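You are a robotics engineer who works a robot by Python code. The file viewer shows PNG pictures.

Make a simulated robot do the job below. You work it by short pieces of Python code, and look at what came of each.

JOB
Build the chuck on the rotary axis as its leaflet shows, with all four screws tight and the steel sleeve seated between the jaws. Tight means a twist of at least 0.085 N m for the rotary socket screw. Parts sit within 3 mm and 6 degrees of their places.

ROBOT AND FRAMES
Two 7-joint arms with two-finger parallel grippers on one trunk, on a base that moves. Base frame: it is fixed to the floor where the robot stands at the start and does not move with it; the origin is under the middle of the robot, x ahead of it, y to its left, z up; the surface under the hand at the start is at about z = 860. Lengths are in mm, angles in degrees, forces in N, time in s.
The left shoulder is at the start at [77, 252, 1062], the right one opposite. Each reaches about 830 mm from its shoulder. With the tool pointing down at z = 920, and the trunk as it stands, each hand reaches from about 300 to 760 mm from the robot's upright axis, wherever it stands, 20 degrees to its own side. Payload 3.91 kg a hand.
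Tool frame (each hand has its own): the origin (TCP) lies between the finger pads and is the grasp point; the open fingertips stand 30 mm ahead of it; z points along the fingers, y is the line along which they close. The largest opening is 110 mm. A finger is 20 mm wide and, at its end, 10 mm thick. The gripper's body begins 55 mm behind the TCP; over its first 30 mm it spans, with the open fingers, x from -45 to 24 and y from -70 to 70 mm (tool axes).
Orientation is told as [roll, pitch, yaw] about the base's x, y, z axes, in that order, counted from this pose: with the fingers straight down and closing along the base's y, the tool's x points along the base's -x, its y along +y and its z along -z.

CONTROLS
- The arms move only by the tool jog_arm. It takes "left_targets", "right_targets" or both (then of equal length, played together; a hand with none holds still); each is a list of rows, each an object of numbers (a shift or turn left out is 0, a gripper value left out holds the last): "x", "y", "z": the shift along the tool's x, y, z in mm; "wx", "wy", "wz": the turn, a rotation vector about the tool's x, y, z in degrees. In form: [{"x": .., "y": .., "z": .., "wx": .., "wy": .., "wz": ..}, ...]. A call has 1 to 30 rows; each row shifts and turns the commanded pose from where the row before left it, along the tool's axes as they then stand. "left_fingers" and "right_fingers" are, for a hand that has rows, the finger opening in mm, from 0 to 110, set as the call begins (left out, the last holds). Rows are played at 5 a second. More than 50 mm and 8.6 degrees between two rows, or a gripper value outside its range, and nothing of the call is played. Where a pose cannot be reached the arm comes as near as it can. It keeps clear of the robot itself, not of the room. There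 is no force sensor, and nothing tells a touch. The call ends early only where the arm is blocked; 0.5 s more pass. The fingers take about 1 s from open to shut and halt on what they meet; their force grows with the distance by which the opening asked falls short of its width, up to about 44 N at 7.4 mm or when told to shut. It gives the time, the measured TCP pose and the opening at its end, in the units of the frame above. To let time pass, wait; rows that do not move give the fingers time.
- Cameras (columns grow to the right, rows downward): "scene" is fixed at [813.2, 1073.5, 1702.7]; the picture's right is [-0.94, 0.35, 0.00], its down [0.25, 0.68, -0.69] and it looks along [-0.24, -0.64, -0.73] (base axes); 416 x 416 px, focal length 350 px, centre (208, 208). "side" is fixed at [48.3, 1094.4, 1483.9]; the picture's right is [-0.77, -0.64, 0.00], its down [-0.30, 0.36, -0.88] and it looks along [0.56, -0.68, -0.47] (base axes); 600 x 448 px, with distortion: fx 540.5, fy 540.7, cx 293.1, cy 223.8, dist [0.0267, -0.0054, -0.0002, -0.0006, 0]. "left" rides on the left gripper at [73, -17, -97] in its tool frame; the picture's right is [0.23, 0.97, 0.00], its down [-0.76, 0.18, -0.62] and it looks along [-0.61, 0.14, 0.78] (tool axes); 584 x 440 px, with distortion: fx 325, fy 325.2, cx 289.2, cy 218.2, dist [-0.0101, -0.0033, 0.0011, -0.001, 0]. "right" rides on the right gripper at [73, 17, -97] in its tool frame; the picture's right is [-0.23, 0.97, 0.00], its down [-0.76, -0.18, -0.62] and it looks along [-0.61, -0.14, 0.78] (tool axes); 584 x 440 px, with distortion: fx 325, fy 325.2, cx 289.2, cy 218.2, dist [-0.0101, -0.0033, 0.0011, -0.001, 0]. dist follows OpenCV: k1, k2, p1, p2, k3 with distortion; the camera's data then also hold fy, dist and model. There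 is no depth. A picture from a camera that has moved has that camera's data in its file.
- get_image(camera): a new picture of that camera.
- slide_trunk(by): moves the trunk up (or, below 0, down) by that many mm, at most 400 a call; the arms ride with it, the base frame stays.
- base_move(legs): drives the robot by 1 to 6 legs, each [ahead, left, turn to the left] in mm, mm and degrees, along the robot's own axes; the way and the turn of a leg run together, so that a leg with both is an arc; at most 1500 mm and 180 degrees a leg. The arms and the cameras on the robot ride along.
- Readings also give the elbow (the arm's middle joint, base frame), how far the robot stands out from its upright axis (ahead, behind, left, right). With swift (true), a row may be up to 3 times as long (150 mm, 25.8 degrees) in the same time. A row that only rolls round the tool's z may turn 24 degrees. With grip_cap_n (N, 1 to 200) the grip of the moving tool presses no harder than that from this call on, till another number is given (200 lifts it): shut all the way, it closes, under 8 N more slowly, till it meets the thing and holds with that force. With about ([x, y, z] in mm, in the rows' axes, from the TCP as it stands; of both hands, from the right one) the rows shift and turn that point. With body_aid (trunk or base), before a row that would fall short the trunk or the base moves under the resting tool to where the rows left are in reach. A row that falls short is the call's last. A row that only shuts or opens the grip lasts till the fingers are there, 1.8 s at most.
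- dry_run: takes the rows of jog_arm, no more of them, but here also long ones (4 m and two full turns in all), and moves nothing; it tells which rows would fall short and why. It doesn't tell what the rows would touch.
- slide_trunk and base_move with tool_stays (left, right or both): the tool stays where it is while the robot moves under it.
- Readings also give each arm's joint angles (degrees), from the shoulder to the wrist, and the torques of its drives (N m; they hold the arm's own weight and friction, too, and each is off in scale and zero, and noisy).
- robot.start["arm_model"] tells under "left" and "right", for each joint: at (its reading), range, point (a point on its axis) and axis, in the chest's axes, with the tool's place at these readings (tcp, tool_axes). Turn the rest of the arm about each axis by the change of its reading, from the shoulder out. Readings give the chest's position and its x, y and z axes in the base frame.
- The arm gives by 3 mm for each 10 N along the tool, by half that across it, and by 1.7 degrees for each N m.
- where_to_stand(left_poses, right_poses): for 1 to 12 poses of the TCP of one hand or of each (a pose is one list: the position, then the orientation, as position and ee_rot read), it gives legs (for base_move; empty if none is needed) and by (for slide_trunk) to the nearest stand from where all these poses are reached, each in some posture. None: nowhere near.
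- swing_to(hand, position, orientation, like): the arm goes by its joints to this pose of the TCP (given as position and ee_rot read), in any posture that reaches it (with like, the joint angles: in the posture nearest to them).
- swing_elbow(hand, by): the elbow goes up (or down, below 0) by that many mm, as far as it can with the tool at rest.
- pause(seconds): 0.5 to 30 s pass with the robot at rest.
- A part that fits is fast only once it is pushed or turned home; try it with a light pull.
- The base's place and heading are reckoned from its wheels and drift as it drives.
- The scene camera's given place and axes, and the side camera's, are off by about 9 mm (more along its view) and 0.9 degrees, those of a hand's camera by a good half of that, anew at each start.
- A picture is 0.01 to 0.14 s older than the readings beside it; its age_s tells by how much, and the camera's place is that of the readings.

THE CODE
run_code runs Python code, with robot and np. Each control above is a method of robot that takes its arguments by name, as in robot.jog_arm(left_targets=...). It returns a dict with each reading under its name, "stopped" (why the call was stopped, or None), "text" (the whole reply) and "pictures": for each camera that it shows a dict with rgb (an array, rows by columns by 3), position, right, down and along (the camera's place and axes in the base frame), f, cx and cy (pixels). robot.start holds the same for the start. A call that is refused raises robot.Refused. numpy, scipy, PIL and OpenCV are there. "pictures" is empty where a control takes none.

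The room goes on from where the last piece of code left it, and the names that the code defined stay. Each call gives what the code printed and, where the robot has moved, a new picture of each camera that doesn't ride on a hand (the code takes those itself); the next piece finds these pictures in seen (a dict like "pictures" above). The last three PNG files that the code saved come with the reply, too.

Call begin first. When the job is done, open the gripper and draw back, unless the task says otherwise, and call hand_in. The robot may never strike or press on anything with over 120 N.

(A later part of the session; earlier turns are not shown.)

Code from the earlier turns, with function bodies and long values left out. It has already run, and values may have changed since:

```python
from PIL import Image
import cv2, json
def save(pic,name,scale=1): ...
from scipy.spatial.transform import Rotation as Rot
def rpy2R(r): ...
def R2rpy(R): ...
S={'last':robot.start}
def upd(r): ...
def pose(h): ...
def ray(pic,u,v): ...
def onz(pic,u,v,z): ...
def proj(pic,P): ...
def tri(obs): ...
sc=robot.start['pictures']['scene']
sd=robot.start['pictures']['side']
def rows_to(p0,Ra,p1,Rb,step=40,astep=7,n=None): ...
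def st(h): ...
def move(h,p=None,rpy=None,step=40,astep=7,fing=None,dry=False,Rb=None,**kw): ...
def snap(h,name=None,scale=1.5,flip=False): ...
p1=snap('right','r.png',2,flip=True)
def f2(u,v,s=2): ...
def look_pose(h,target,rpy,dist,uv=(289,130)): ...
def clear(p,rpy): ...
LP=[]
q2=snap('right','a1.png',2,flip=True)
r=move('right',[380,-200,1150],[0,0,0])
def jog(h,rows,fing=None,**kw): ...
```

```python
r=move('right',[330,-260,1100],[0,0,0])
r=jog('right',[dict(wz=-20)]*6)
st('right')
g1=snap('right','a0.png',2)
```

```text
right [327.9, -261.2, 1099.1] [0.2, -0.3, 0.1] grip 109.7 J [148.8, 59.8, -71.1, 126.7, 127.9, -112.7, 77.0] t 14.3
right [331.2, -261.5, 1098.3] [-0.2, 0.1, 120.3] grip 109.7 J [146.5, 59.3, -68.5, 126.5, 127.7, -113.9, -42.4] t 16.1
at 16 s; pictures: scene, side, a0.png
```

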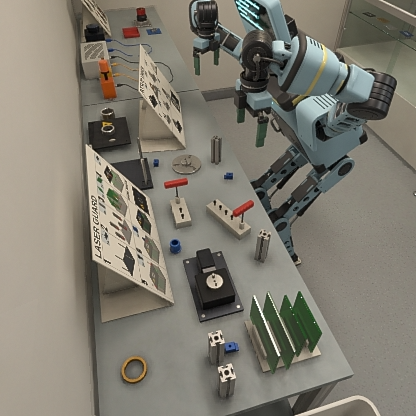

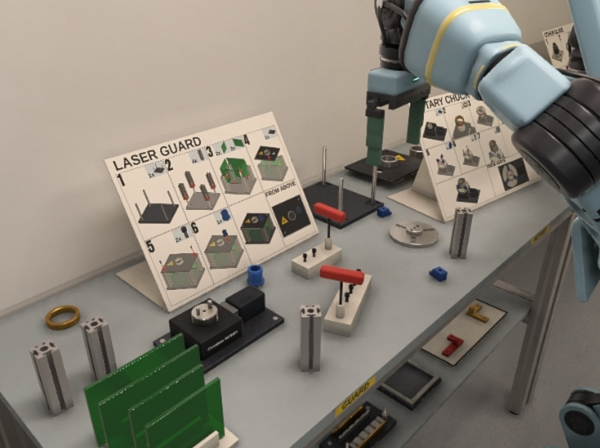

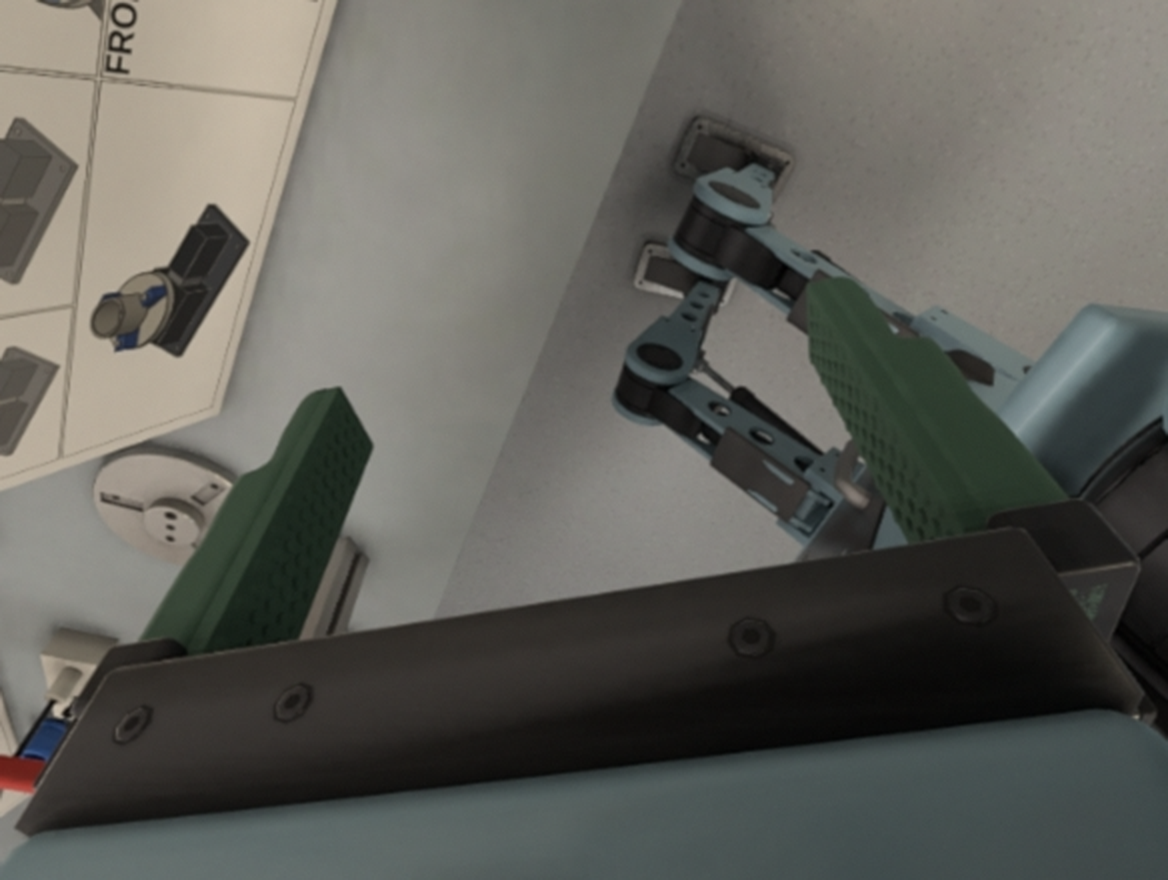

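```python
print('edge',onz(g1,683/2,0,860),onz(g1,440/2,610/2,860))
print('toes',onz(g1,675/2,165/2,10),onz(g1,635/2,285/2,10))
for z in (300,350,400,450): print(z,onz(g1,735/2,195/2,z),onz(g1,660/2,355/2,z),onz(g1,614/2,400/2,z),onz(g1,672/2,243/2,z))
print(tri([(sd,1163/2,827/2),(sc,706/2.5,564/2.5)]))
# shelf front edge & leg
for z in (500,550,600,650): print(z,onz(sd,880/2,762/2,z),onz(sd,1040/2,650/2,z))
print('leg foot',onz(sd,1028/2,822/2,0), 'table edge',onz(sd,570/2,893/2,860),onz(sd,1140/2,415/2,860))
```

```text
edge [ 302.94 -320.46  860.  ] [330.95 138.22 860.  ]
toes [ 92.81 -58.81  10.  ] [ 81.   176.44  10.  ]
300 [  63.32 -113.63  300.  ] [ 67.22 154.21 300.  ] [108.78 259.94 300.  ] [119.69 -24.8  300.  ]
350 [  79.53 -125.86  350.  ] [ 83.21 127.04 350.  ] [122.46 226.87 350.  ] [132.76 -41.99 350.  ]
400 [  95.75 -138.1   400.  ] [ 99.21  99.86 400.  ] [136.14 193.8  400.  ] [145.83 -59.18 400.  ]
450 [ 111.96 -150.33  450.  ] [115.2   72.69 450.  ] [149.81 160.73 450.  ] [158.9  -76.37 450.  ]
(array([140.69, 224.12, 626.5 ]), [87.99, 87.99])
500 [414.09  71.51 500.  ] [ 338.09 -280.85  500.  ]
550 [395.5  123.49 550.  ] [ 323.36 -210.97  550.  ]
600 [376.91 175.47 600.  ] [ 308.64 -141.08  600.  ]
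650 [358.32 227.45 650.  ] [293.91 -71.19 650.  ]
leg foot [ 333.46 -480.41    0.  ] table edge [389.4  698.71 860.  ] [ 302.95 -350.48  860.  ]
at 16 s; pictures: none, as the robot has not moved
```

```python
print([onz(sc,362,398,z) for z in (400,600,800)], onz(sc,352,375,860), onz(sc,100,415,860))
r=jog('right',[dict(wz=20)]*6)
r=move('right',[330,-280,1150],[0,0,0])
r=upd(robot.base_move(legs=[[20,480,0],[100,0,0]]))
print(r['text'])
```

```text
[array([204.51, 932.2 , 400.  ]), array([297.96, 953.89, 600.  ]), array([391.41, 975.59, 800.  ])] [410.7  934.42 860.  ] [962.11 815.42 860.  ]
right [329.5, -279.4, 1149.3] [0.2, 0.3, -0.1] grip 109.7 J [163.8, 60.0, -82.0, 118.5, 132.9, -115.4, 70.2] t 18.7
time_s: 24.5
left_position: [544.9, 843.5, 1207.5]
left_ee_rot: [0.0, 0.0, 0.9]
left_grip_width: 109.9
left_joint angles: [15.5, 134.1, 42.6, 86.0, 132.6, -107.3, 26.1]
left_joint torques: [9.58, 8.78, 6.61, -3.09, 0.03, -0.02, 0.07]
left_elbow: [273.7, 947.2, 1287.8]
right_position: [445.5, 191.8, 1148.4]
right_ee_rot: [0.3, 0.2, 0.8]
right_grip_width: 109.7
right_joint angles: [163.8, 60.0, -82.0, 118.6, 132.8, -115.4, 70.3]
right_joint torques: [10.21, -4.81, 4.85, -5.85, -0.23, -0.02, -0.04]
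right_elbow: [340.6, -56.9, 1187.4]
trunk travel left (down, up): [-322.0, 193.0]
robot x, y, heading: [110.0, 464.0, 1.1]
stands out: [488.0, 312.0, 556.0, 594.0]
chest position: [172.7, 467.5, 1068.6]
chest axes: [[0.8434, 0.0123, -0.5371], [-0.0146, 0.9999, 0.0], [0.5371, 0.0078, 0.8435]]
at 24 s; pictures: scene, side
```

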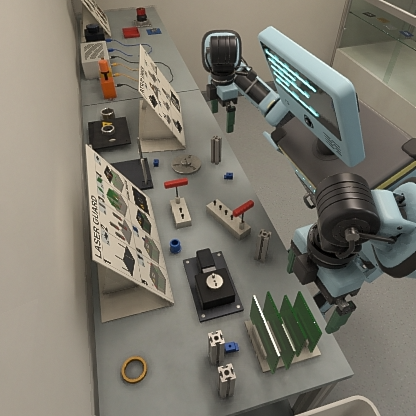

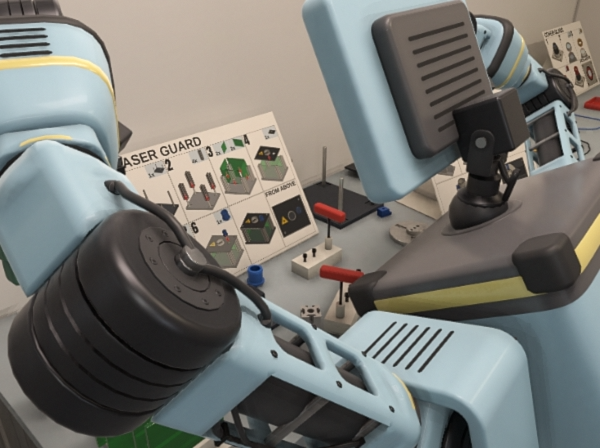

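```python
move('left',[700,760,1130],[0,0,0])
a=snap('left','a0.png',2,flip=True)
move('left',[600,640,1060],[0,0,0])
b=snap('left','a1.png',2,flip=True)
c=snap('right','a2.png',2,flip=True)
```

```text
left [698.7, 760.1, 1131.4] [0.0, 0.0, 0.1] grip 109.9 J [-28.9, 146.6, 86.8, 62.8, 106.2, -111.9, 31.0] t 26.4
left [600.6, 640.5, 1058.2] [0.1, -0.1, 0.0] grip 109.9 J [-25.8, 144.1, 80.6, 98.8, 116.5, -95.6, 61.1] t 27.9
at 28 s; pictures: scene, side, a0.png, a1.png, a2.png
```

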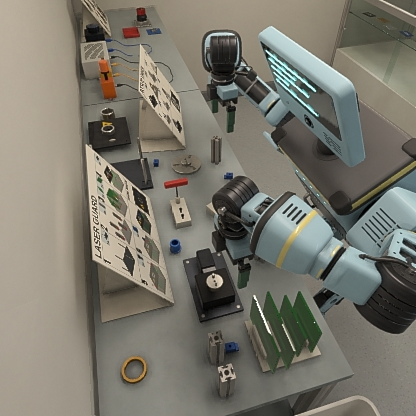

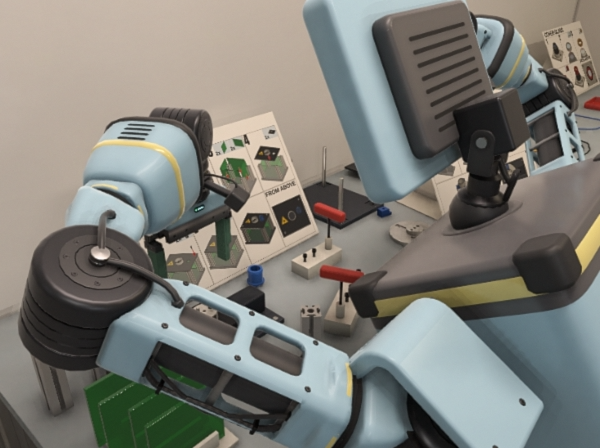

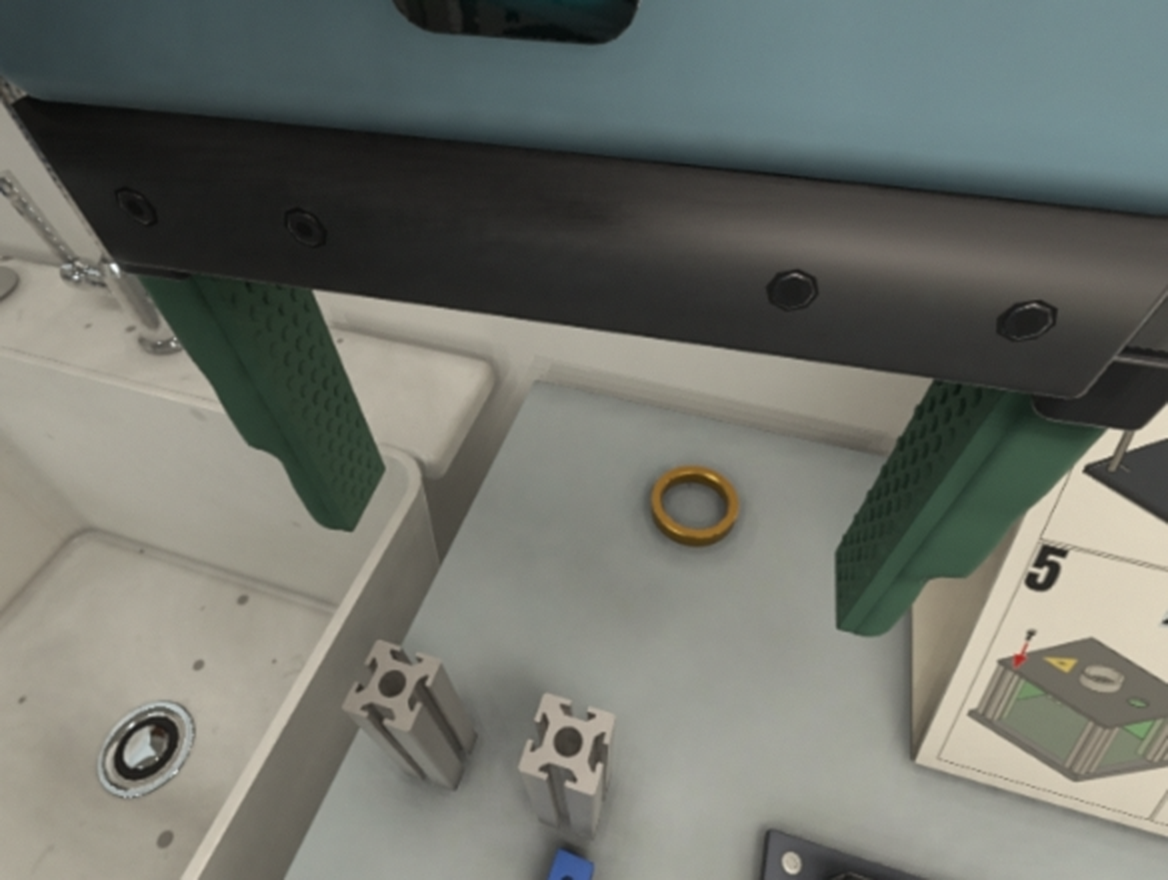

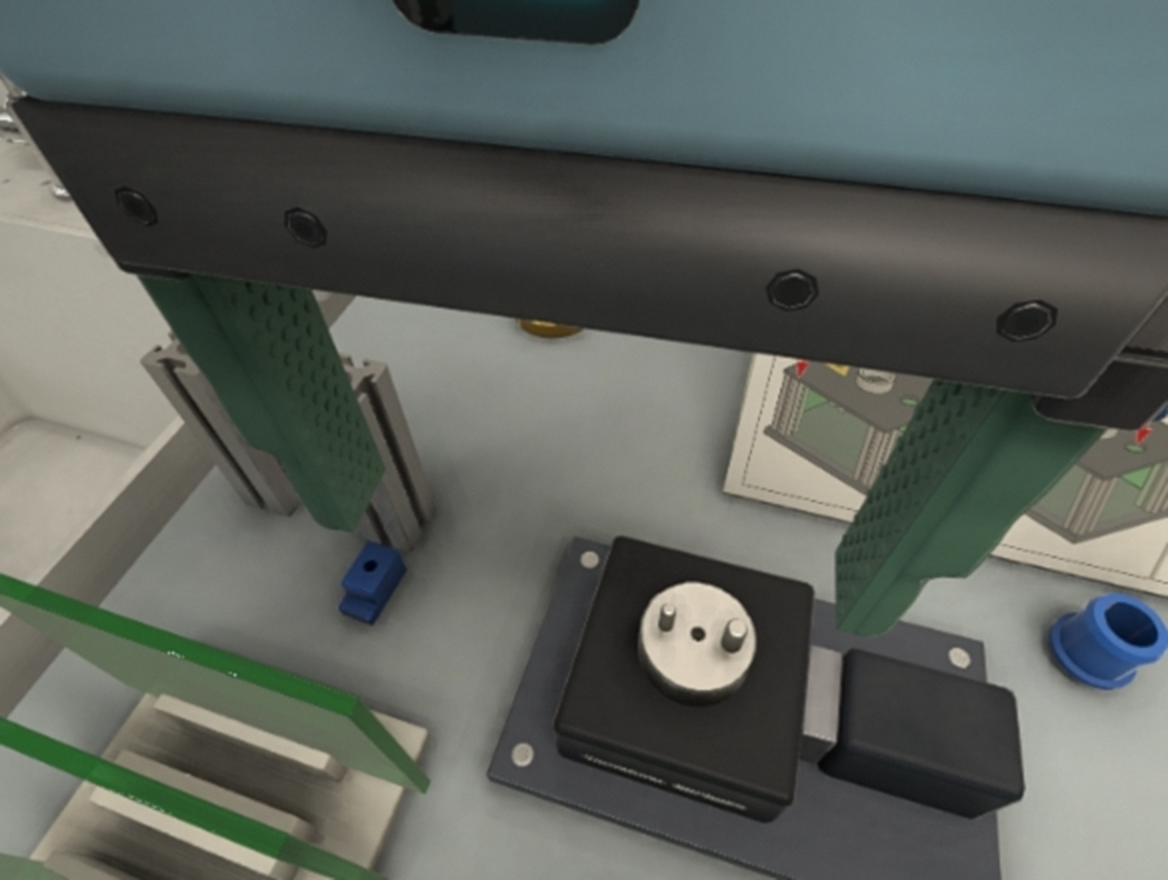

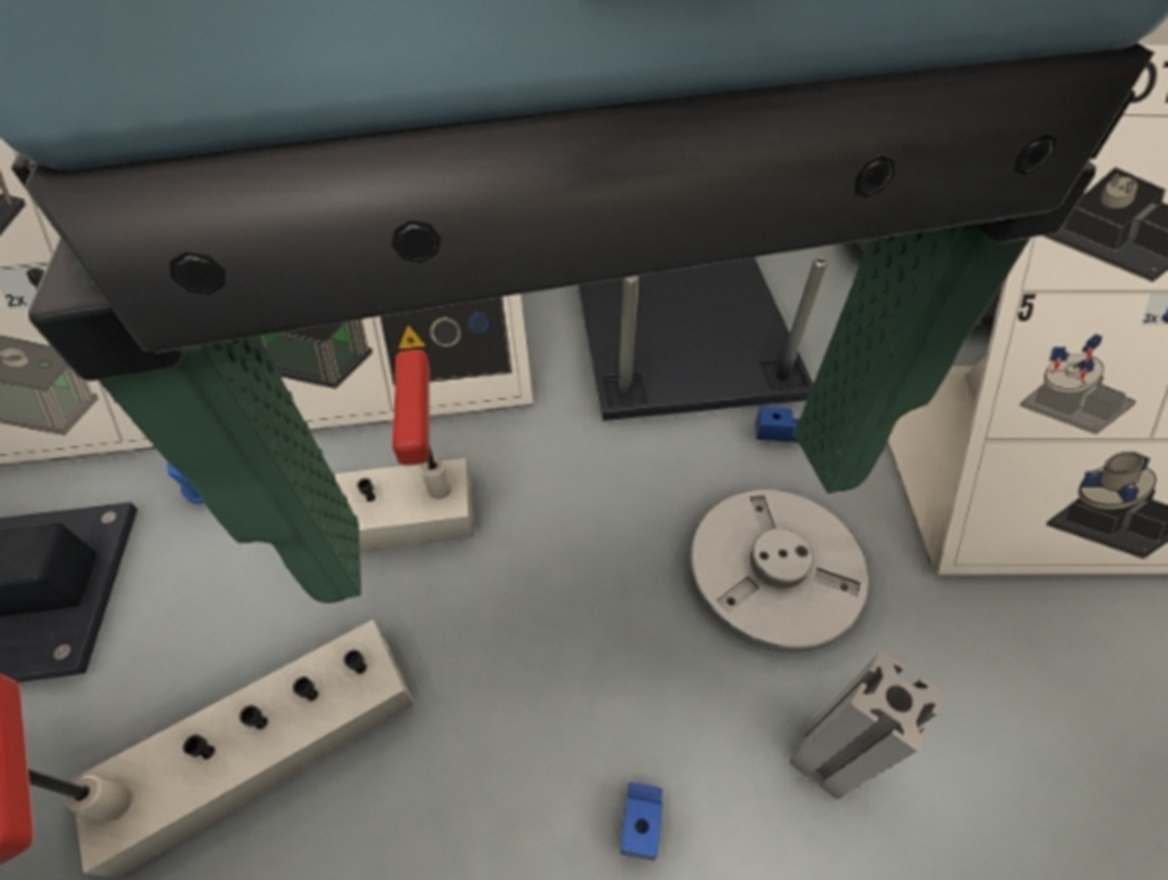

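```python
print(S['last']['left_elbow'])
CMD={}
def sync(h): CMD[h]=pose(h)
def go(h,p=None,rpy=None,Rb=None,step=40,astep=7,fing=None,extra=0,n=None,quiet=False,**kw):
    p0,Ra=CMD[h]
    p=p0 if p is None else np.array(p,float)
    if Rb is None: Rb=Ra if rpy is None else rpy2R(rpy)
    rows=rows_to(p0,Ra,p,Rb,step,astep,n)+[dict(x=0.)]*extra
    r=jog(h,rows,fing,**kw)
    if r.get('bad'): sync(h)
    else: CMD[h]=(p.copy(),Rb.copy())
    pm,Rm=pose(h)
    if not quiet: print(h,pm,r[h+'_ee_rot'],'err',pm-p,np.degrees(Rot.from_matrix(Rm@Rb.T).as_rotvec()),'g',r[h+'_grip_width'],'J',np.round(r[h+'_joint angles']).astype(int),'elb',np.round(r[h+'_elbow']).astype(int))
    return r
sync('left');sync('right')
fp=lambda u,v,s=2:(583.5-(u+0.5)/s+0.0,439.5-(v+0.5)/s+0.0)
print(onz(b,*fp(698,633),925),[onz(b,*fp(*q),868) for q in [(589,560),(521,754),(959,657)]])
calL=[b]
SP=np.array([630,625,920.])
for rp,d,uv in [([0,0,0],210,(289,110)),([0,0,30],240,(289,120)),([0,0,-30],240,(289,120)),([0,0,-60],240,(289,110)),([0,0,-90],240,(270,120))]:
    p=look_pose('left',SP,rp,d,uv)
    print(p)
```

```text
[431.0, 897.5, 1203.4]
[628.92 604.91 925.  ] [array([679.24, 657.76, 868.  ]), array([585.81, 665.02, 868.  ]), array([668.7 , 484.52, 868.  ])]
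[ 631.72  626.14 1019.89]
[ 618.67  615.5  1045.6 ]
[ 616.11  630.06 1045.6 ]
[ 624.79  631.77 1048.02]
[ 640.5   642.49 1045.19]
at 28 s; pictures: none, as the robot has not moved
```

```python
SP=np.array([629,605,920.])
views=[([0,0,0],215,(289,110)),([0,0,30],240,(289,120)),([0,0,65],240,(289,110)),([0,-15,0],250,(200,80)),([15,0,0],260,(380,90)),([-15,0,-20],250,(289,70)),([0,0,-45],240,(289,120)),([0,0,-90],240,(270,120))]
for rp,d,uv in views:
    p=look_pose('left',SP,rp,d,uv)
    r=go('left',p,rp,extra=2)
    if r.get('bad'): break
    calL.append(snap('left'))
def mosaic(pics,name,cols=3,h=280,scale=1):
    ims=[p['rgb'][:h] for p in pics]
    while len(ims)%cols: ims.append(np.zeros_like(ims[0]))
    M=np.vstack([np.hstack(ims[i:i+cols]) for i in range(0,len(ims),cols)])
    im=Image.fromarray(M); im.resize((int(im.width*scale),int(im.height*scale)),Image.LANCZOS).save(name)
mosaic(calL,'a0.png')
```

```text
STOPPED None ['left hand out of reach, approached as far as the arm can: row 2 (row 2: joint 2 at its end (1 is at the shoulder); short by 29.0 mm and 0.0 degrees)']
left [ 615.5  624.8 1042.7] [-0.1, -0.1, 0.0] err [-13.52  19.04  18.12] [-0.1 -0.1 -0. ] g 109.9 J [-34 147  88  96 111 -98  63] elb [ 452  880 1179]
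at 29 s; pictures: scene, side, a0.png
```

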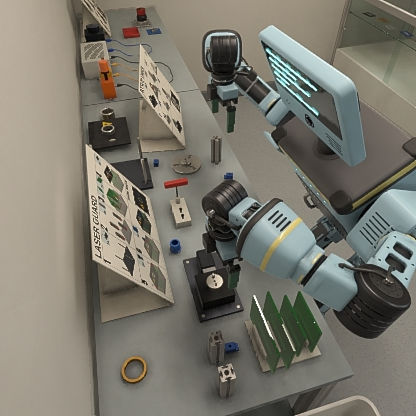

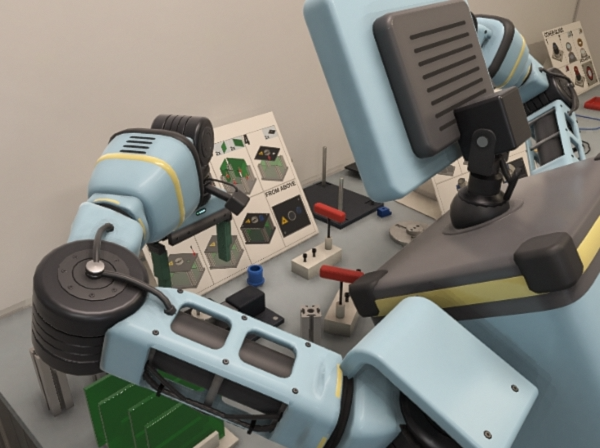

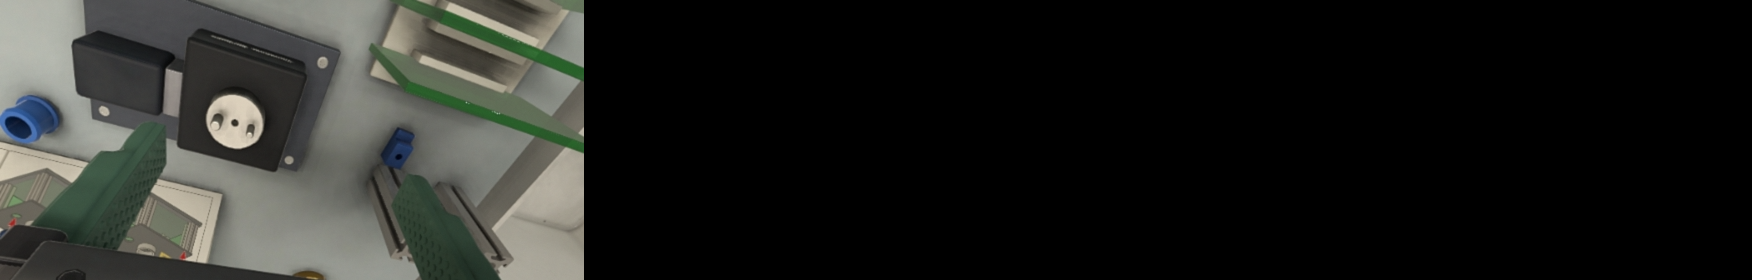

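```python
from scipy.optimize import least_squares
AM=robot.start['arm_model']
def chest():
    r=S['last']; return np.array(r['chest position'],float), np.array(r['chest axes'],float).T
def fk(h,q,ch=None,pts=False):
    m=AM[h]; Rc=np.eye(3); t=np.zeros(3); P=[]
    for i in range(7):
        a=np.array(m['axis'][i]);a=a/np.linalg.norm(a);pt=np.array(m['point'][i])
        P.append(Rc@pt+t)
        Ri=Rot.from_rotvec(a*np.radians(q[i]-m['at'][i])).as_matrix()
        t=Rc@(pt-Ri@pt)+t; Rc=Rc@Ri
    p=Rc@np.array(m['tcp'])+t; Rt=Rc@np.array(m['tool_axes']).T
    cp,cR=chest() if ch is None else ch
    if pts: return cp+cR@p,cR@Rt,[cp+cR@x for x in P]
    return cp+cR@p, cR@Rt
for h in ('left','right'):
    p,Rm,P=fk(h,S['last'][h+'_joint angles'],pts=True); print(p,R2rpy(Rm),pose(h)[0],P[3],S['last'][h+'_elbow'])
def ik(h,p,Rm,q0,ch=None,w=0.0):
    rg=np.array(AM[h]['range'])
    mid=rg.mean(1);hw=(rg[:,1]-rg[:,0])/2
    def f(q):
        pp,RR=fk(h,q,ch)
        return np.r_[pp-p,300*Rot.from_matrix(RR@Rm.T).as_rotvec(),w*((q-mid)/hw)**5]
    s=least_squares(f,np.clip(q0,rg[:,0]+.1,rg[:,1]-.1),bounds=(rg[:,0],rg[:,1]),max_nfev=80)
    return s.x,np.linalg.norm(s.fun[:6])
def postures(h,p,rpy,ch=None,n=25,w=1.0):
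    rg=np.array(AM[h]['range']);out=[];rs=np.random.RandomState(0)
    for k in range(n):
        q,e=ik(h,np.array(p,float),rpy2R(rpy),rs.uniform(rg[:,0],rg[:,1]),ch,w)
        if e<1 and not any(np.abs(q-o).max()<15 for o in out): out.append(q)
    for q in out: print(np.round(q).astype(int),'margin',round(min((q-rg[:,0]).min(),(rg[:,1]-q).min())),'elbow',np.round(fk(h,q,ch,True)[2][3]))
    return out
for p in ([629,605,940],[629,605,1040],[800,750,900]):
    print(p);postures('left',p,[0,0,0])
```

```text
[ 615.9   624.18 1041.74] [-0.11 -0.06 -0.21] [ 615.5  624.8 1042.7] [ 453.49  881.27 1176.14] [452.2, 879.6, 1179.3]
[ 446.09  191.43 1149.2 ] [0.19 0.15 0.76] [ 445.5  191.6 1150.2] [ 338.06  -55.95 1188.98] [338.4, -55.0, 1189.1]
[629, 605, 940]
[ 137   31  -98   99  -77   88 -115] margin 27 elbow [ 474.  872. 1133.]
[137  31 -98  99 102 -88  65] margin 27 elbow [ 474.  872. 1132.]
[629, 605, 1040]
[ 147   29  -96   92  -68   96 -118] margin 19 elbow [ 461.  860. 1186.]
[800, 750, 900]
[ 128   23  -97   44  -83   90 -160] margin 12 elbow [ 501.  826. 1086.]
[133 -17 113  44  69  84 156] margin 6 elbow [ 508.  651. 1109.]
[125  23 -88  44  89 -93  20] margin 22 elbow [ 502.  827. 1073.]
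[119 -18  72  44 -75 -99 -25] margin 5 elbow [ 512.  648. 1049.]
[ 111  -14   47   44  -52 -107  -21] margin 8 elbow [ 512.  667. 1015.]
[121 -19  79  44  99  97 155] margin 4 elbow [ 511.  646. 1059.]
at 29 s; pictures: none, as the robot has not moved
```

```python
go('left',[520,760,1170],[0,0,0])
q0=np.array(S['last']['left_joint angles'])
tp=np.array([520,760,1170.])
q1,e=ik('left',tp,rpy2R([0,0,0]),np.array([q0[0]+180,180-q0[1],q0[2]-180,*q0[3:]]),w=0.3)
print(q0,q1,e)
for s in np.linspace(0,1,9):
    p,Rm,P=fk('left',q0+(q1-q0)*s,pts=True); print(round(s,2),p,R2rpy(Rm),P[3],P[5])
```

```text
left [ 520.3  757.8 1170. ] [-0.1, 0.0, 0.0] err [ 0.3 -2.2  0. ] [-0.1  0.   0. ] g 109.9 J [   0  129   70  102  129 -108   50] elb [ 317  960 1248]
[  -0.5  129.1   69.9  101.6  129.4 -107.9   49.7] [ 166.72   52.83  -92.92  101.64  124.8  -115.     55.22] 0.0012712086684798058
0.0 [ 520.1   757.42 1170.55] [-0.09 -0.04 -0.19] [ 317.76  961.78 1247.52] [ 519.94  757.73 1360.53]
0.12 [ 489.81  848.97 1186.68] [-3.78 -3.3  15.  ] [ 239.97  998.34 1234.68] [ 476.01  858.27 1375.93]
0.25 [ 457.96  915.5  1172.52] [-12.19  -2.21  25.1 ] [ 188.27 1027.03 1189.04] [ 434.43  948.8  1358.07]
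0.38 [ 446.66  945.24 1138.57] [-21.24   1.71  27.9 ] [ 175.12 1045.58 1130.1 ] [ 419.09 1008.56 1315.56]
0.5 [ 461.51  936.25 1107.66] [-28.1    5.26  23.67] [ 200.52 1052.42 1081.29] [ 439.61 1024.39 1274.53]
0.62 [ 490.11  896.57 1097.36] [-30.37   6.37  15.2 ] [ 251.61 1047.04 1062.3 ] [ 482.46  994.04 1260.26]
0.75 [ 514.37  841.82 1109.88] [-26.15   5.32   6.32] [ 306.95 1030.08 1082.5 ] [ 520.85  926.81 1279.66]
0.88 [ 524.19  790.76 1136.45] [-15.36   3.25   0.46] [ 343.78 1003.2  1138.22] [ 534.15  841.2  1319.34]
1.0 [ 520.  760. 1170.] [-0. -0. -0.] [ 345.06  968.73 1214.61] [ 519.98  760.03 1359.98]
at 31 s; pictures: scene, side
```

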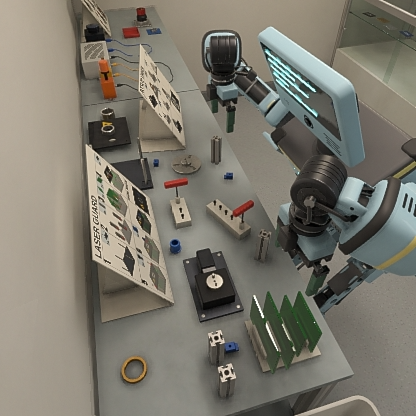

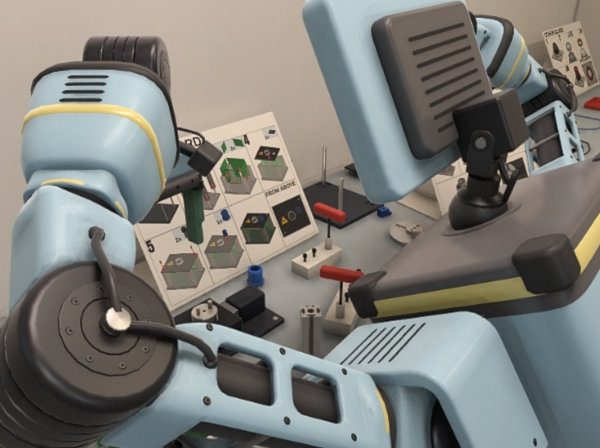

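```python
tp=np.array([500,780,1135.])
q1,e=ik('left',tp,rpy2R([0,0,0]),q1,w=0.3);print(q1,e)
try:
    r=upd(robot.swing_to(hand='left',position=list(map(float,tp)),orientation=[0,0,0],like=[float(x) for x in q1])); print(r['text'])
except robot.Refused as e: print('refused',e)
sync('left')
```

```text
[ 161.41   59.98  -88.32  110.23  122.78 -115.     57.18] 0.0009669481802285953
time_s: 37.7
left_position: [499.9, 779.9, 1135.2]
left_ee_rot: [0.1, -0.3, -0.1]
left_grip_width: 109.9
left_joint angles: [161.4, 59.7, -87.8, 109.9, 122.8, -115.3, 57.2]
left_joint torques: [9.63, -5.81, 6.83, -1.7, -0.03, 0.22, 0.11]
left_elbow: [331.6, 992.4, 1181.5]
right_position: [446.5, 191.7, 1149.2]
right_ee_rot: [0.3, 0.1, 0.8]
right_grip_width: 109.7
right_joint angles: [164.2, 59.8, -81.9, 118.2, 133.1, -115.7, 70.3]
right_joint torques: [9.93, -5.22, 4.75, -5.16, -0.33, 0.02, -0.03]
right_elbow: [340.7, -55.9, 1186.2]
trunk travel left (down, up): [-322.0, 193.0]
robot x, y, heading: [110.4, 464.0, 1.1]
stands out: [443.0, 313.0, 593.0, 594.0]
chest position: [173.2, 466.4, 1066.5]
chest axes: [[0.8426, 0.0123, -0.5385], [-0.0146, 0.9999, 0.0], [0.5384, 0.0078, 0.8427]]
at 38 s; pictures: scene, side
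```

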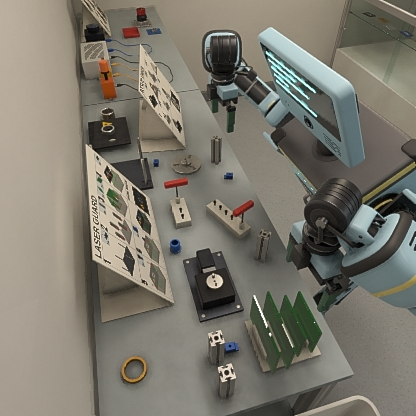

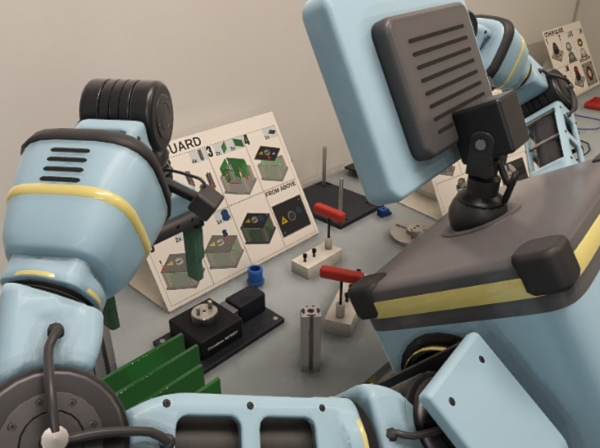

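```python
go('left',[590,660,1080],[0,0,0])
for rp,d,uv in views:
    p=look_pose('left',SP,rp,d,uv)
    r=go('left',p,rp,extra=2)
    calL.append(snap('left'))
    if r.get('bad'): break
mosaic(calL,'a0.png')
```

```text
left [ 589.2  659.4 1079. ] [0.1, 0.3, 0.0] err [-0.8 -0.6 -1. ] [ 0.1  0.3 -0. ] g 109.9 J [ 151   39  -91   99  115 -103   62] elb [ 429  909 1188]
left [ 627.7  606.3 1025.3] [0.0, 0.1, 0.1] err [-1.32  0.54  0.72] [-0.   0.1  0.1] g 109.9 J [145  30 -94  93 110 -96  63] elb [ 465  862 1172]
left [ 616.9  594.5 1045.9] [0.1, 0.1, 30.1] err [-0.77 -1.    0.3 ] [0.04 0.14 0.1 ] g 109.9 J [150  28 -96  93 114 -95  94] elb [ 460  855 1195]
left [ 627.9  597.3 1048.6] [0.2, 0.1, 65.2] err [1.45 0.45 0.58] [-0.01  0.22  0.2 ] g 109.9 J [ 153   27 -102   91  117  -93  126] elb [ 451  853 1208]
left [ 588.   666.1 1050.8] [0.2, -14.9, 0.0] err [-0.78 -1.19  0.67] [0.19 0.1  0.05] g 109.9 J [154  45 -95 114 103 -91  67] elb [ 403  938 1187]
left [ 644.5  507.9 1039.5] [14.9, 0.3, 0.0] err [ 0.26  0.77 -2.94] [-0.1  0.3  0. ] g 109.9 J [ 148    5  -99   72  110 -105   64] elb [ 486  725 1200]
left [ 655.7  640.  1058.3] [-15.3, 0.2, -20.1] err [ 0.42  0.5  -1.05] [-0.21  0.29 -0.1 ] g 109.9 J [143  35 -89  82 119 -97  31] elb [ 456  888 1158]
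left [ 616.9  611.9 1044.6] [-0.1, 0.2, -44.8] err [ 0.01 -1.58 -1.  ] [0.07 0.21 0.2 ] g 109.9 J [145  31 -91  95 110 -99  19] elb [ 460  871 1177]
left [ 640.5  621.8 1043.3] [-0.5, -0.1, -90.0] err [ 1.   -0.69 -1.89] [-0.1  0.5 -0. ] g 109.9 J [ 139   31  -86   90  106 -103  -29] elb [ 470  866 1157]
at 53 s; pictures: scene, side, a0.png
```

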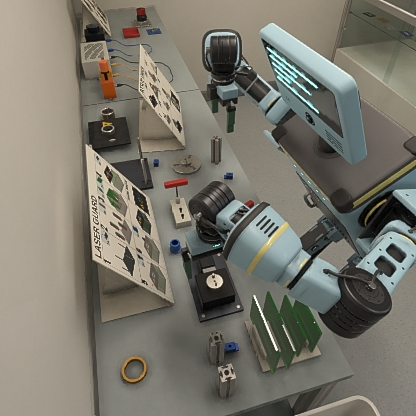

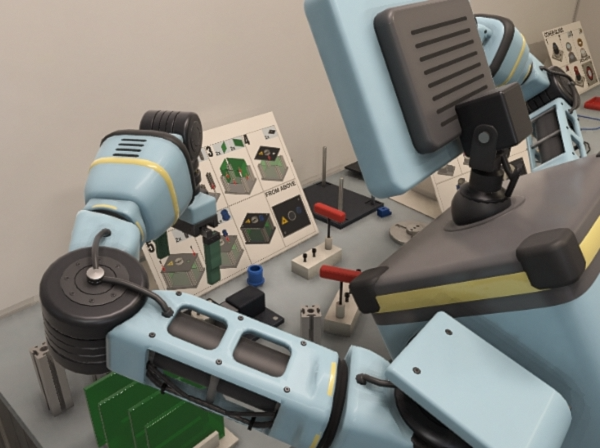

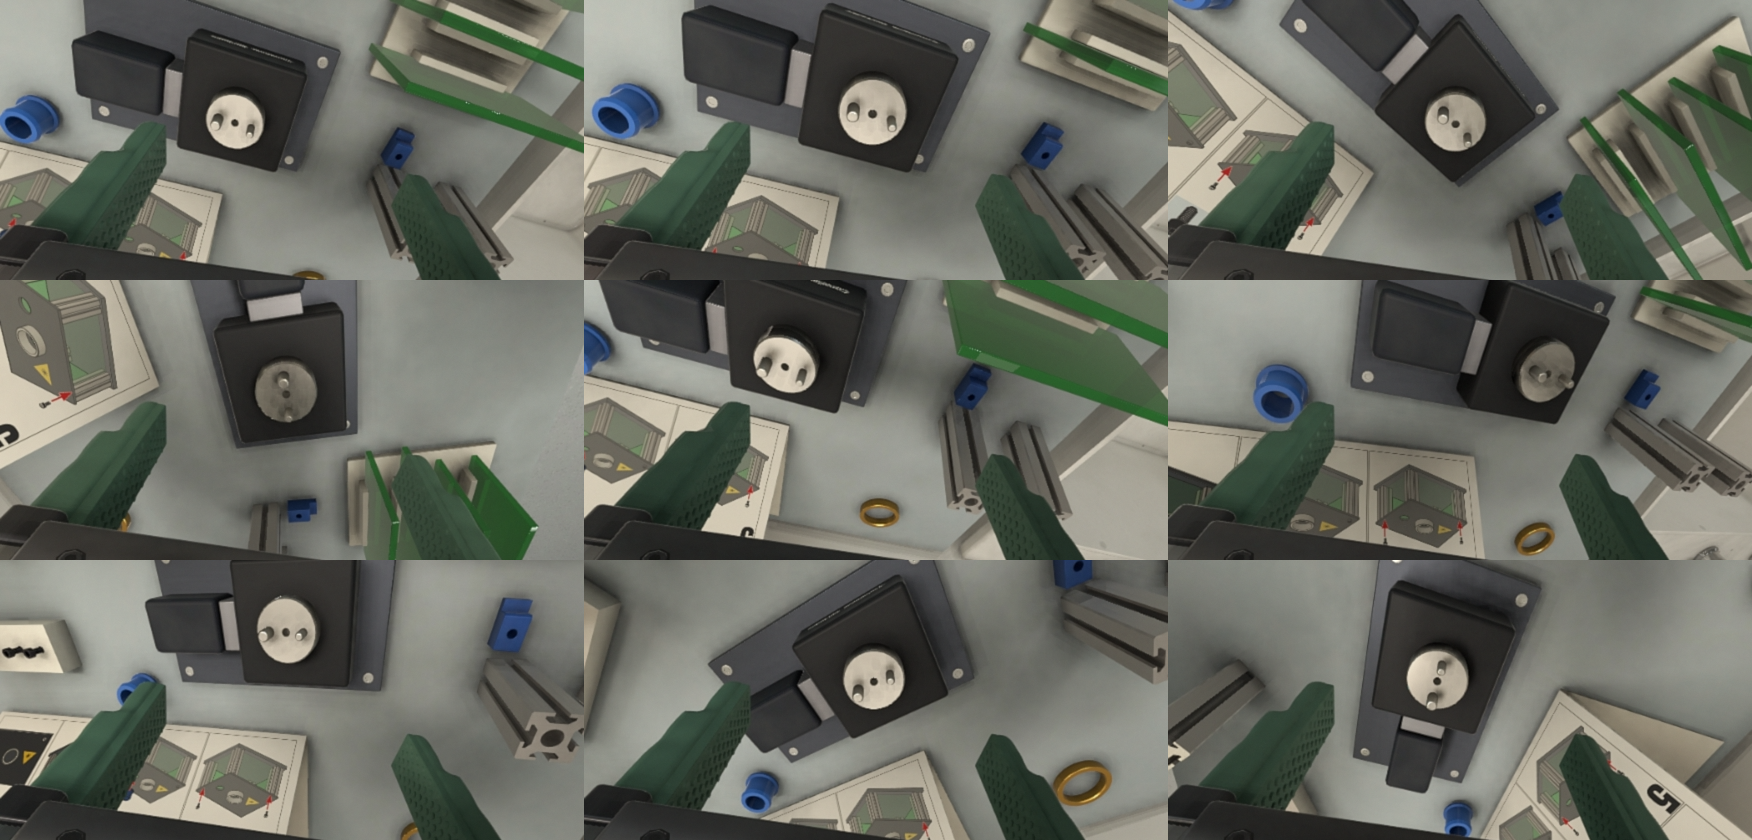

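```python
from scipy import ndimage as ndi
def blob(pic,u,v,dark,r=9,ch=None,up=6,frac=0.5,ret=False):
    img=pic['rgb'].astype(np.float32); g=img.mean(2) if ch is None else img[...,ch]
    u0,v0=int(round(u)),int(round(v))
    pad=cv2.copyMakeBorder(g,r,r,r,r,cv2.BORDER_REPLICATE)
    w=pad[v0:v0+2*r+1,u0:u0+2*r+1]
    W=cv2.resize(w,None,fx=up,fy=up,interpolation=cv2.INTER_CUBIC)
    if dark: W=-W
    c=W.shape[0]//2; k=2*up
    sub=ndi.gaussian_filter(W,up)[c-k:c+k,c-k:c+k]; iy,ix=np.unravel_index(sub.argmax(),sub.shape); iy+=c-k;ix+=c-k
    peak=sub.max(); bg=np.median(W)
    lab,_=ndi.label(W>bg+(peak-bg)*frac); m=ndi.binary_fill_holes(lab==lab[iy,ix])
    yy,xx=np.nonzero(m)
    uu=(xx.mean()+.5)/up-.5+u0-r; vv=(yy.mean()+.5)/up-.5+v0-r
    return (uu,vv,np.sqrt(m.sum()/np.pi)/up) 
man={0:dict(H=(235,123),B1=(289,160),B2=(322,62),B3=(104,111),J=(398,157)),
1:dict(H=(872,114),B2=(968,45),B3=(711,102),J=(1044,155)),
2:dict(H=(1455,122),B2=(1540,109),B3=(1300,26),J=(1553,213)),
3:dict(H=(286,394),J=(299,512)),
4:dict(H=(785,367),B1=(854,395),B2=(887,289),J=(971,390)),
5:dict(B3=(1367,377),J=(1644,393)),
6:dict(H=(286,632),B1=(368,678),B3=(188,671),J=(512,634)),
7:dict(H=(873,681),B1=(957,673),B3=(793,751),B4=(726,669),J=(1076,566)),
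8:dict(H=(1437,681),B1=(1521,600),B3=(1454,774),B4=(1364,752))}
obs=[]
for i,d in man.items():
    for k,(u,v) in d.items():
        u-=584*(i%3);v-=280*(i//3)
        uu,vv,rr=blob(calL[i],u,v,k in'HJ',r=8 if k in 'HJ' else 10,ch=2 if k=='J' else None)
        obs.append((i,k,uu,vv)); print(i,k,round(uu-u,1),round(vv-v,1),round(rr,1),end=' | ')
    print()
def nominal(h):
    pic=calL[0] if h=='left' else c
    M=pic['R'].T@np.array([pic['right'],pic['down'],pic['along']]).T
    U,_,Vt=np.linalg.svd(M)
    return pic['R'].T@(pic['position']-pic['tcp']),U@Vt
for pic in calL[:4]: print(pic['R'].T@(pic['position']-pic['tcp']), pic['R'].T@pic['along'],pic['age_s'])
```

```text
0 H -0.6 -0.5 3.6 | 0 B1 -0.4 -0.3 4.2 | 0 B2 0.1 0.0 5.5 | 0 B3 -0.3 -0.4 4.9 | 0 J 0.3 -0.5 3.0 | 
1 H 0.1 -0.4 4.3 | 1 B2 0.1 -0.3 6.4 | 1 B3 0.4 -0.4 5.6 | 1 J 0.9 0.2 3.4 | 
2 H 0.2 1.8 3.8 | 2 B2 0.4 -0.6 5.0 | 2 B3 -0.1 -0.7 6.3 | 2 J -2.6 2.6 2.6 | 
3 H -0.2 -0.1 4.0 | 3 J -0.6 3.8 2.6 | 
4 H -0.5 -0.5 3.7 | 4 B1 0.6 -0.1 4.2 | 4 B2 -0.1 -0.0 6.4 | 4 J 2.2 0.1 6.8 | 
5 B3 0.2 -0.8 5.6 | 5 J -4.4 -2.6 5.9 | 
6 H -0.6 -0.1 4.0 | 6 B1 -0.2 -0.4 5.0 | 6 B3 1.1 -0.2 4.2 | 6 J -0.4 -0.6 4.8 | 
7 H 0.4 0.2 3.8 | 7 B1 0.4 0.1 5.1 | 7 B3 0.0 0.0 4.0 | 7 B4 0.5 0.6 5.1 | 7 J 1.9 -0.3 4.9 | 
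8 H -0.3 -0.2 3.9 | 8 B1 0.2 -0.3 6.1 | 8 B3 0.0 -0.7 3.7 | 8 B4 0.5 -0.6 3.9 | 
[ 72.63 -17.43 -98.16] [-0.61  0.14  0.78] 0.044
[ 72.   -17.77 -96.97] [-0.61  0.14  0.78] 0.044
[ 73.65 -16.53 -97.2 ] [-0.61  0.14  0.78] 0.013
[ 74.1  -16.31 -95.83] [-0.61  0.14  0.78] 0.016
at 53 s; pictures: none, as the robot has not moved
```

```python
for k in range(3):
    pic=snap('left'); print('img',pic['position'],pic['R'].T@(pic['position']-pic['tcp']),pic['along']*100)
for k in range(3):
    r=upd(robot.pause(seconds=0.5)); pic=snap('left'); print(r['time_s'],r['left_position'],r['left_ee_rot'],r['left_joint angles'],r['chest position'],pic['position'],pic['R'].T@(pic['position']-pic['tcp']))
go('left',[630,610,1040],[0,0,-60])
for k in range(3):
    pic=snap('left'); print('img',pic['position'],pic['R'].T@(pic['position']-pic['tcp']))
for k in range(3):
    r=upd(robot.pause(seconds=0.5)); pic=snap('left'); print(r['time_s'],r['left_position'],r['left_ee_rot'],r['left_joint angles'],r['chest position'],pic['position'],pic['R'].T@(pic['position']-pic['tcp']))
```

```text
img [ 624.1  696.1 1141. ] [ 74.13 -17.25 -97.68] [ 13.64 -60.76 -78.24]
img [ 624.1  696.1 1141. ] [ 74.13 -17.25 -97.68] [ 13.64 -60.76 -78.24]
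img [ 624.1  696.1 1141. ] [ 74.13 -17.25 -97.68] [ 13.64 -60.76 -78.24]
53.7 [640.5, 621.8, 1043.4] [-0.4, 0.0, -89.8] [139.4, 30.6, -85.7, 89.6, 105.6, -103.2, -29.2] [172.3, 466.9, 1076.3] [ 623.2  695.1 1140.3] [ 73.36 -17.72 -96.78]
54.2 [640.5, 621.9, 1043.4] [-0.4, 0.0, -89.8] [139.4, 30.6, -85.7, 89.6, 105.6, -103.2, -29.1] [172.3, 466.9, 1076.3] [ 623.1  695.1 1140.3] [ 73.26 -17.82 -96.78]
54.7 [640.5, 621.9, 1043.4] [-0.4, 0.0, -89.8] [139.4, 30.6, -85.7, 89.6, 105.6, -103.2, -29.1] [172.3, 466.9, 1076.3] [ 623.1  695.2 1140.3] [ 73.36 -17.82 -96.78]
left [ 630.6  609.7 1038.7] [-0.3, 0.0, -60.0] err [ 0.6 -0.3 -1.3] [-0.15  0.26 -0.  ] g 109.9 J [ 142   30  -89   92  108 -100    3] elb [ 467  862 1163]
img [ 578.7  663.3 1137.8] [ 72.37 -18.67 -99.  ]
img [ 578.7  663.3 1137.8] [ 72.37 -18.67 -99.  ]
img [ 578.7  663.3 1137.8] [ 72.37 -18.67 -99.  ]
56.6 [630.6, 610.1, 1038.7] [-0.3, -0.1, -60.0] [142.3, 30.0, -88.6, 91.9, 108.1, -100.5, 2.9] [171.3, 467.4, 1070.9] [ 578.9  663.8 1137.8] [ 72.18 -18.44 -99.13]
57.1 [630.7, 610.2, 1038.6] [-0.3, -0.1, -60.0] [142.2, 30.1, -88.6, 91.9, 108.1, -100.5, 2.9] [171.3, 467.5, 1070.9] [ 578.5  664.3 1136.4] [ 72.78 -18.67 -97.83]
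57.6 [630.7, 610.2, 1038.7] [-0.3, -0.1, -60.0] [142.2, 30.1, -88.6, 91.9, 108.1, -100.5, 2.9] [171.3, 467.5, 1070.9] [ 578.5  664.3 1136.4] [ 72.78 -18.67 -97.73]
at 58 s; pictures: scene, side
```

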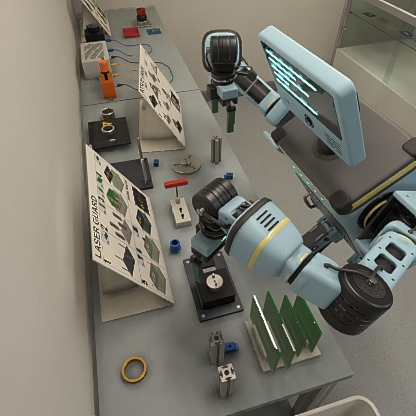

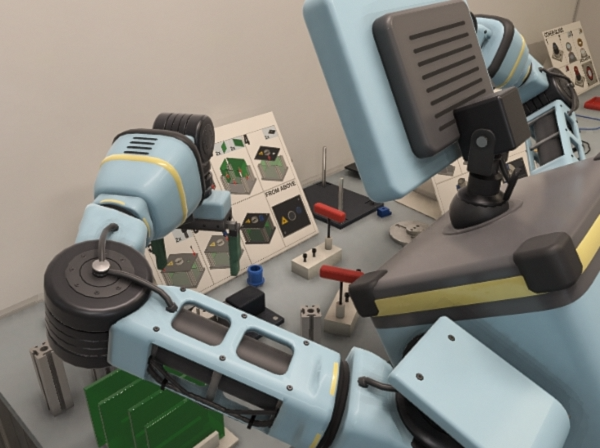

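```python
KK=np.array([[325,0,289.2],[0,325.2,218.2],[0,0,1.]]);DD=np.array([-0.0101,-0.0033,0.0011,-0.001,0])
def orth(M):
    U,_,Vt=np.linalg.svd(M); return U@Vt
def camM(pic): return orth(np.array([pic['right'],pic['down'],pic['along']],float).T)
NOM={'left':(np.mean([p['R'].T@(p['position']-p['tcp']) for p in calL],0),orth(np.mean([p['R'].T@camM(p) for p in calL],0)))}
rp_=[pr_ for pr_ in [p1,q2,g1,c]+LP]
NOM['right']=(np.mean([p['R'].T@(p['position']-p['tcp']) for p in rp_],0),orth(np.mean([p['R'].T@camM(p) for p in rp_],0)))
print(NOM)
def toolpose(pic):
    t,Rn=NOM[pic['hand']]
    R2=camM(pic)@Rn.T; Rm=orth(pic['R']+R2)
    return (pic['tcp']+np.array(pic['position'])-Rm@t)/2,Rm
def pcam(Q):
    Q=np.atleast_2d(Q); x=Q[:,0]/Q[:,2];y=Q[:,1]/Q[:,2];r2=x*x+y*y
    k=1+DD[0]*r2+DD[1]*r2*r2
    xd=x*k+2*DD[2]*x*y+DD[3]*(r2+2*x*x); yd=y*k+DD[2]*(r2+2*y*y)+2*DD[3]*x*y
    return np.c_[325*xd+289.2,325.2*yd+218.2]
def rv(v): return Rot.from_rotvec(np.radians(v)).as_matrix()
def BA(pics,obs,P0,free=('left',),spx=0.3,sp=0.45,sr=0.12,prior=(5,0.6),verbose=True):
    names=list(P0);n=len(pics);TP=[toolpose(p) for p in pics]
    def unpack(x):
        he=dict(HE);o=0
        for h in free:
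            he[h]=(NOM[h][0]+x[o:o+3],rv(x[o+3:o+6])@NOM[h][1]);o+=6
        d=x[o:o+6*n].reshape(n,6);o+=6*n
        return he,d,dict(zip(names,x[o:].reshape(-1,3)))
    def f(x):
        he,d,P=unpack(x);res=[]
        cams=[]
        for i in range(n):
            Rt=rv(d[i,3:])@TP[i][1];t=TP[i][0]+d[i,:3];ht,hR=he[pics[i]['hand']]
            cams.append((t+Rt@ht,Rt@hR))
        Q=np.array([(P[k]-cams[i][0])@cams[i][1] for i,k,u,v in obs])
        res=((pcam(Q)-np.array([(u,v) for i,k,u,v in obs]))/spx).ravel()
        pri=[np.r_[x[6*j:6*j+3]/prior[0],x[6*j+3:6*j+6]/prior[1]] for j in range(len(free))]
        return np.r_[res,(d[:,:3]/sp).ravel(),(d[:,3:]/sr).ravel(),np.ravel(pri)]
    x0=np.r_[np.zeros(6*len(free)+6*n),np.ravel([P0[k] for k in names])]
    s=least_squares(f,x0,loss='soft_l1',f_scale=2)
    he,d,P=unpack(s.x); e=s.fun[:2*len(obs)].reshape(-1,2)*spx
    sd=np.sqrt(np.diag(np.linalg.pinv(s.jac.T@s.jac)))
    if verbose:
        print('rms px',np.sqrt((e**2).mean()),'pose corr rms',d[:,:3].std(),d[:,3:].std())
        print('he',s.x[:6*len(free)],'sd',sd[:6*len(free)])
        print('bad',[(o[0],o[1],np.round(ee,1)) for o,ee in zip(obs,e) if np.abs(ee).max()>0.8])
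        for k,sk in zip(names,sd[6*len(free)+6*n:].reshape(-1,3)): print(k,P[k],sk)
    return he,d,P
HE=dict(NOM)
ob=[o for o in obs if not(o[1]=='J' and o[0] in(4,5,7,3))]
P0=dict(H=[629,605,925],B1=[679,658,868],B2=[586,665,868],B3=[669,484,868],B4=[575,491,868],J=[640,750,875])
he,d,PL=BA(calL,ob,P0)
```

```text
{'left': (array([ 72.85, -17.19, -97.46]), array([[ 0.23, -0.76, -0.61],
       [ 0.97,  0.18,  0.14],
       [ 0.  , -0.62,  0.78]])), 'right': (array([ 72.2,  17.8, -96.9]), array([[-0.23, -0.76, -0.61],
       [ 0.97, -0.18, -0.14],
       [-0.  , -0.62,  0.78]]))}
rms px 0.07143542165774068 pose corr rms 0.2535202810771039 0.0415579332618912
he [ 2.51 -0.52 -4.91 -0.55 -0.49  0.26] sd [1.08 0.86 2.24 0.16 0.2  0.33]
bad []
H [629.52 606.01 926.  ] [0.31 0.32 1.56]
B1 [681.62 660.11 870.08] [0.61 0.57 1.75]
B2 [585.99 667.06 870.31] [0.65 0.58 1.72]
B3 [668.6  485.18 870.31] [0.87 0.79 1.55]
B4 [573.06 492.96 871.13] [0.83 1.47 2.43]
J [648.81 761.14 881.79] [0.99 1.08 1.88]
at 58 s; pictures: none, as the robot has not moved
```

```python
HE['left']=he['left']
def grip(h,w,cap=None,n=1):
    kw={} if cap is None else dict(grip_cap_n=cap)
    r=jog(h,[dict(x=0.)]*n,w,**kw); return r[h+'_grip_width']
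go('left',[760,740,1060],[0,0,0])
FP=[]
for w in (110,75,40,15,0):
    g=grip('left',w,n=2); pic=snap('left'); pic['g']=g; FP.append(pic); print(g)
def crop(pic,u0,v0,u1,v1,s,name=None,grid=10,gamma=1.0,marks=None):
    im=pic['rgb'][v0:v1,u0:u1].astype(np.float32)/255
    im=(im**gamma*255).astype(np.uint8)
    im=cv2.resize(im,None,fx=s,fy=s,interpolation=cv2.INTER_CUBIC)
    if grid:
        for u in range(-(-u0//grid)*grid,u1,grid):
            x=int((u-u0+.5)*s); cv2.line(im,(x,0),(x,7),(255,0,0),1)
            if u%(grid*2)==0: cv2.putText(im,str(u),(x-12,19),0,0.4,(255,0,0),1)
        for v in range(-(-v0//grid)*grid,v1,grid):
            y=int((v-v0+.5)*s); cv2.line(im,(0,y),(7,y),(255,0,0),1)
            if v%(grid*2)==0: cv2.putText(im,str(v),(9,y+4),0,0.4,(255,0,0),1)
    if marks is not None:
        for m in marks:
            cv2.circle(im,(int(((m[0]-u0+.5)*s-.5)*16),int(((m[1]-v0+.5)*s-.5)*16)),20,(255,0,255) if len(m)<3 else tuple(int(x) for x in m[2:5]),-1,cv2.LINE_AA,4)
    if name: Image.fromarray(im).save(name)
    return im
def stack(ims,name,cols=2):
    H=max(i.shape[0] for i in ims);W=max(i.shape[1] for i in ims)
    ims=[np.pad(i,((0,H-i.shape[0]),(0,W-i.shape[1]),(0,0))) for i in ims]
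    while len(ims)%cols: ims.append(np.zeros_like(ims[0]))
    Image.fromarray(np.vstack([np.hstack(ims[i:i+cols]) for i in range(0,len(ims),cols)])).save(name)
def tproj(h,Pt):
    t,Rc=HE[h]; return pcam((np.atleast_2d(np.array(Pt,float))-t)@Rc)
ims=[]
for pic in FP:
    g=pic['g']/2
    mk=tproj('left',[(sx*10,sy*g,30) for sx in(-1,1) for sy in(-1,1)])
    ims.append(crop(pic,120,100,450,290,2.6,gamma=0.7,marks=mk))
stack(ims,'a0.png')
```

```text
left [ 758.6  739.7 1057.1] [-0.4, 0.6, 0.3] err [-1.4 -0.3 -2.9] [-0.4  0.6  0.3] g 109.9 J [ 142   25  -96   51  103 -104   25] elb [ 479  838 1168]
109.9
75.0
40.3
14.8
0.0
at 64 s; pictures: scene, side, a0.png
```

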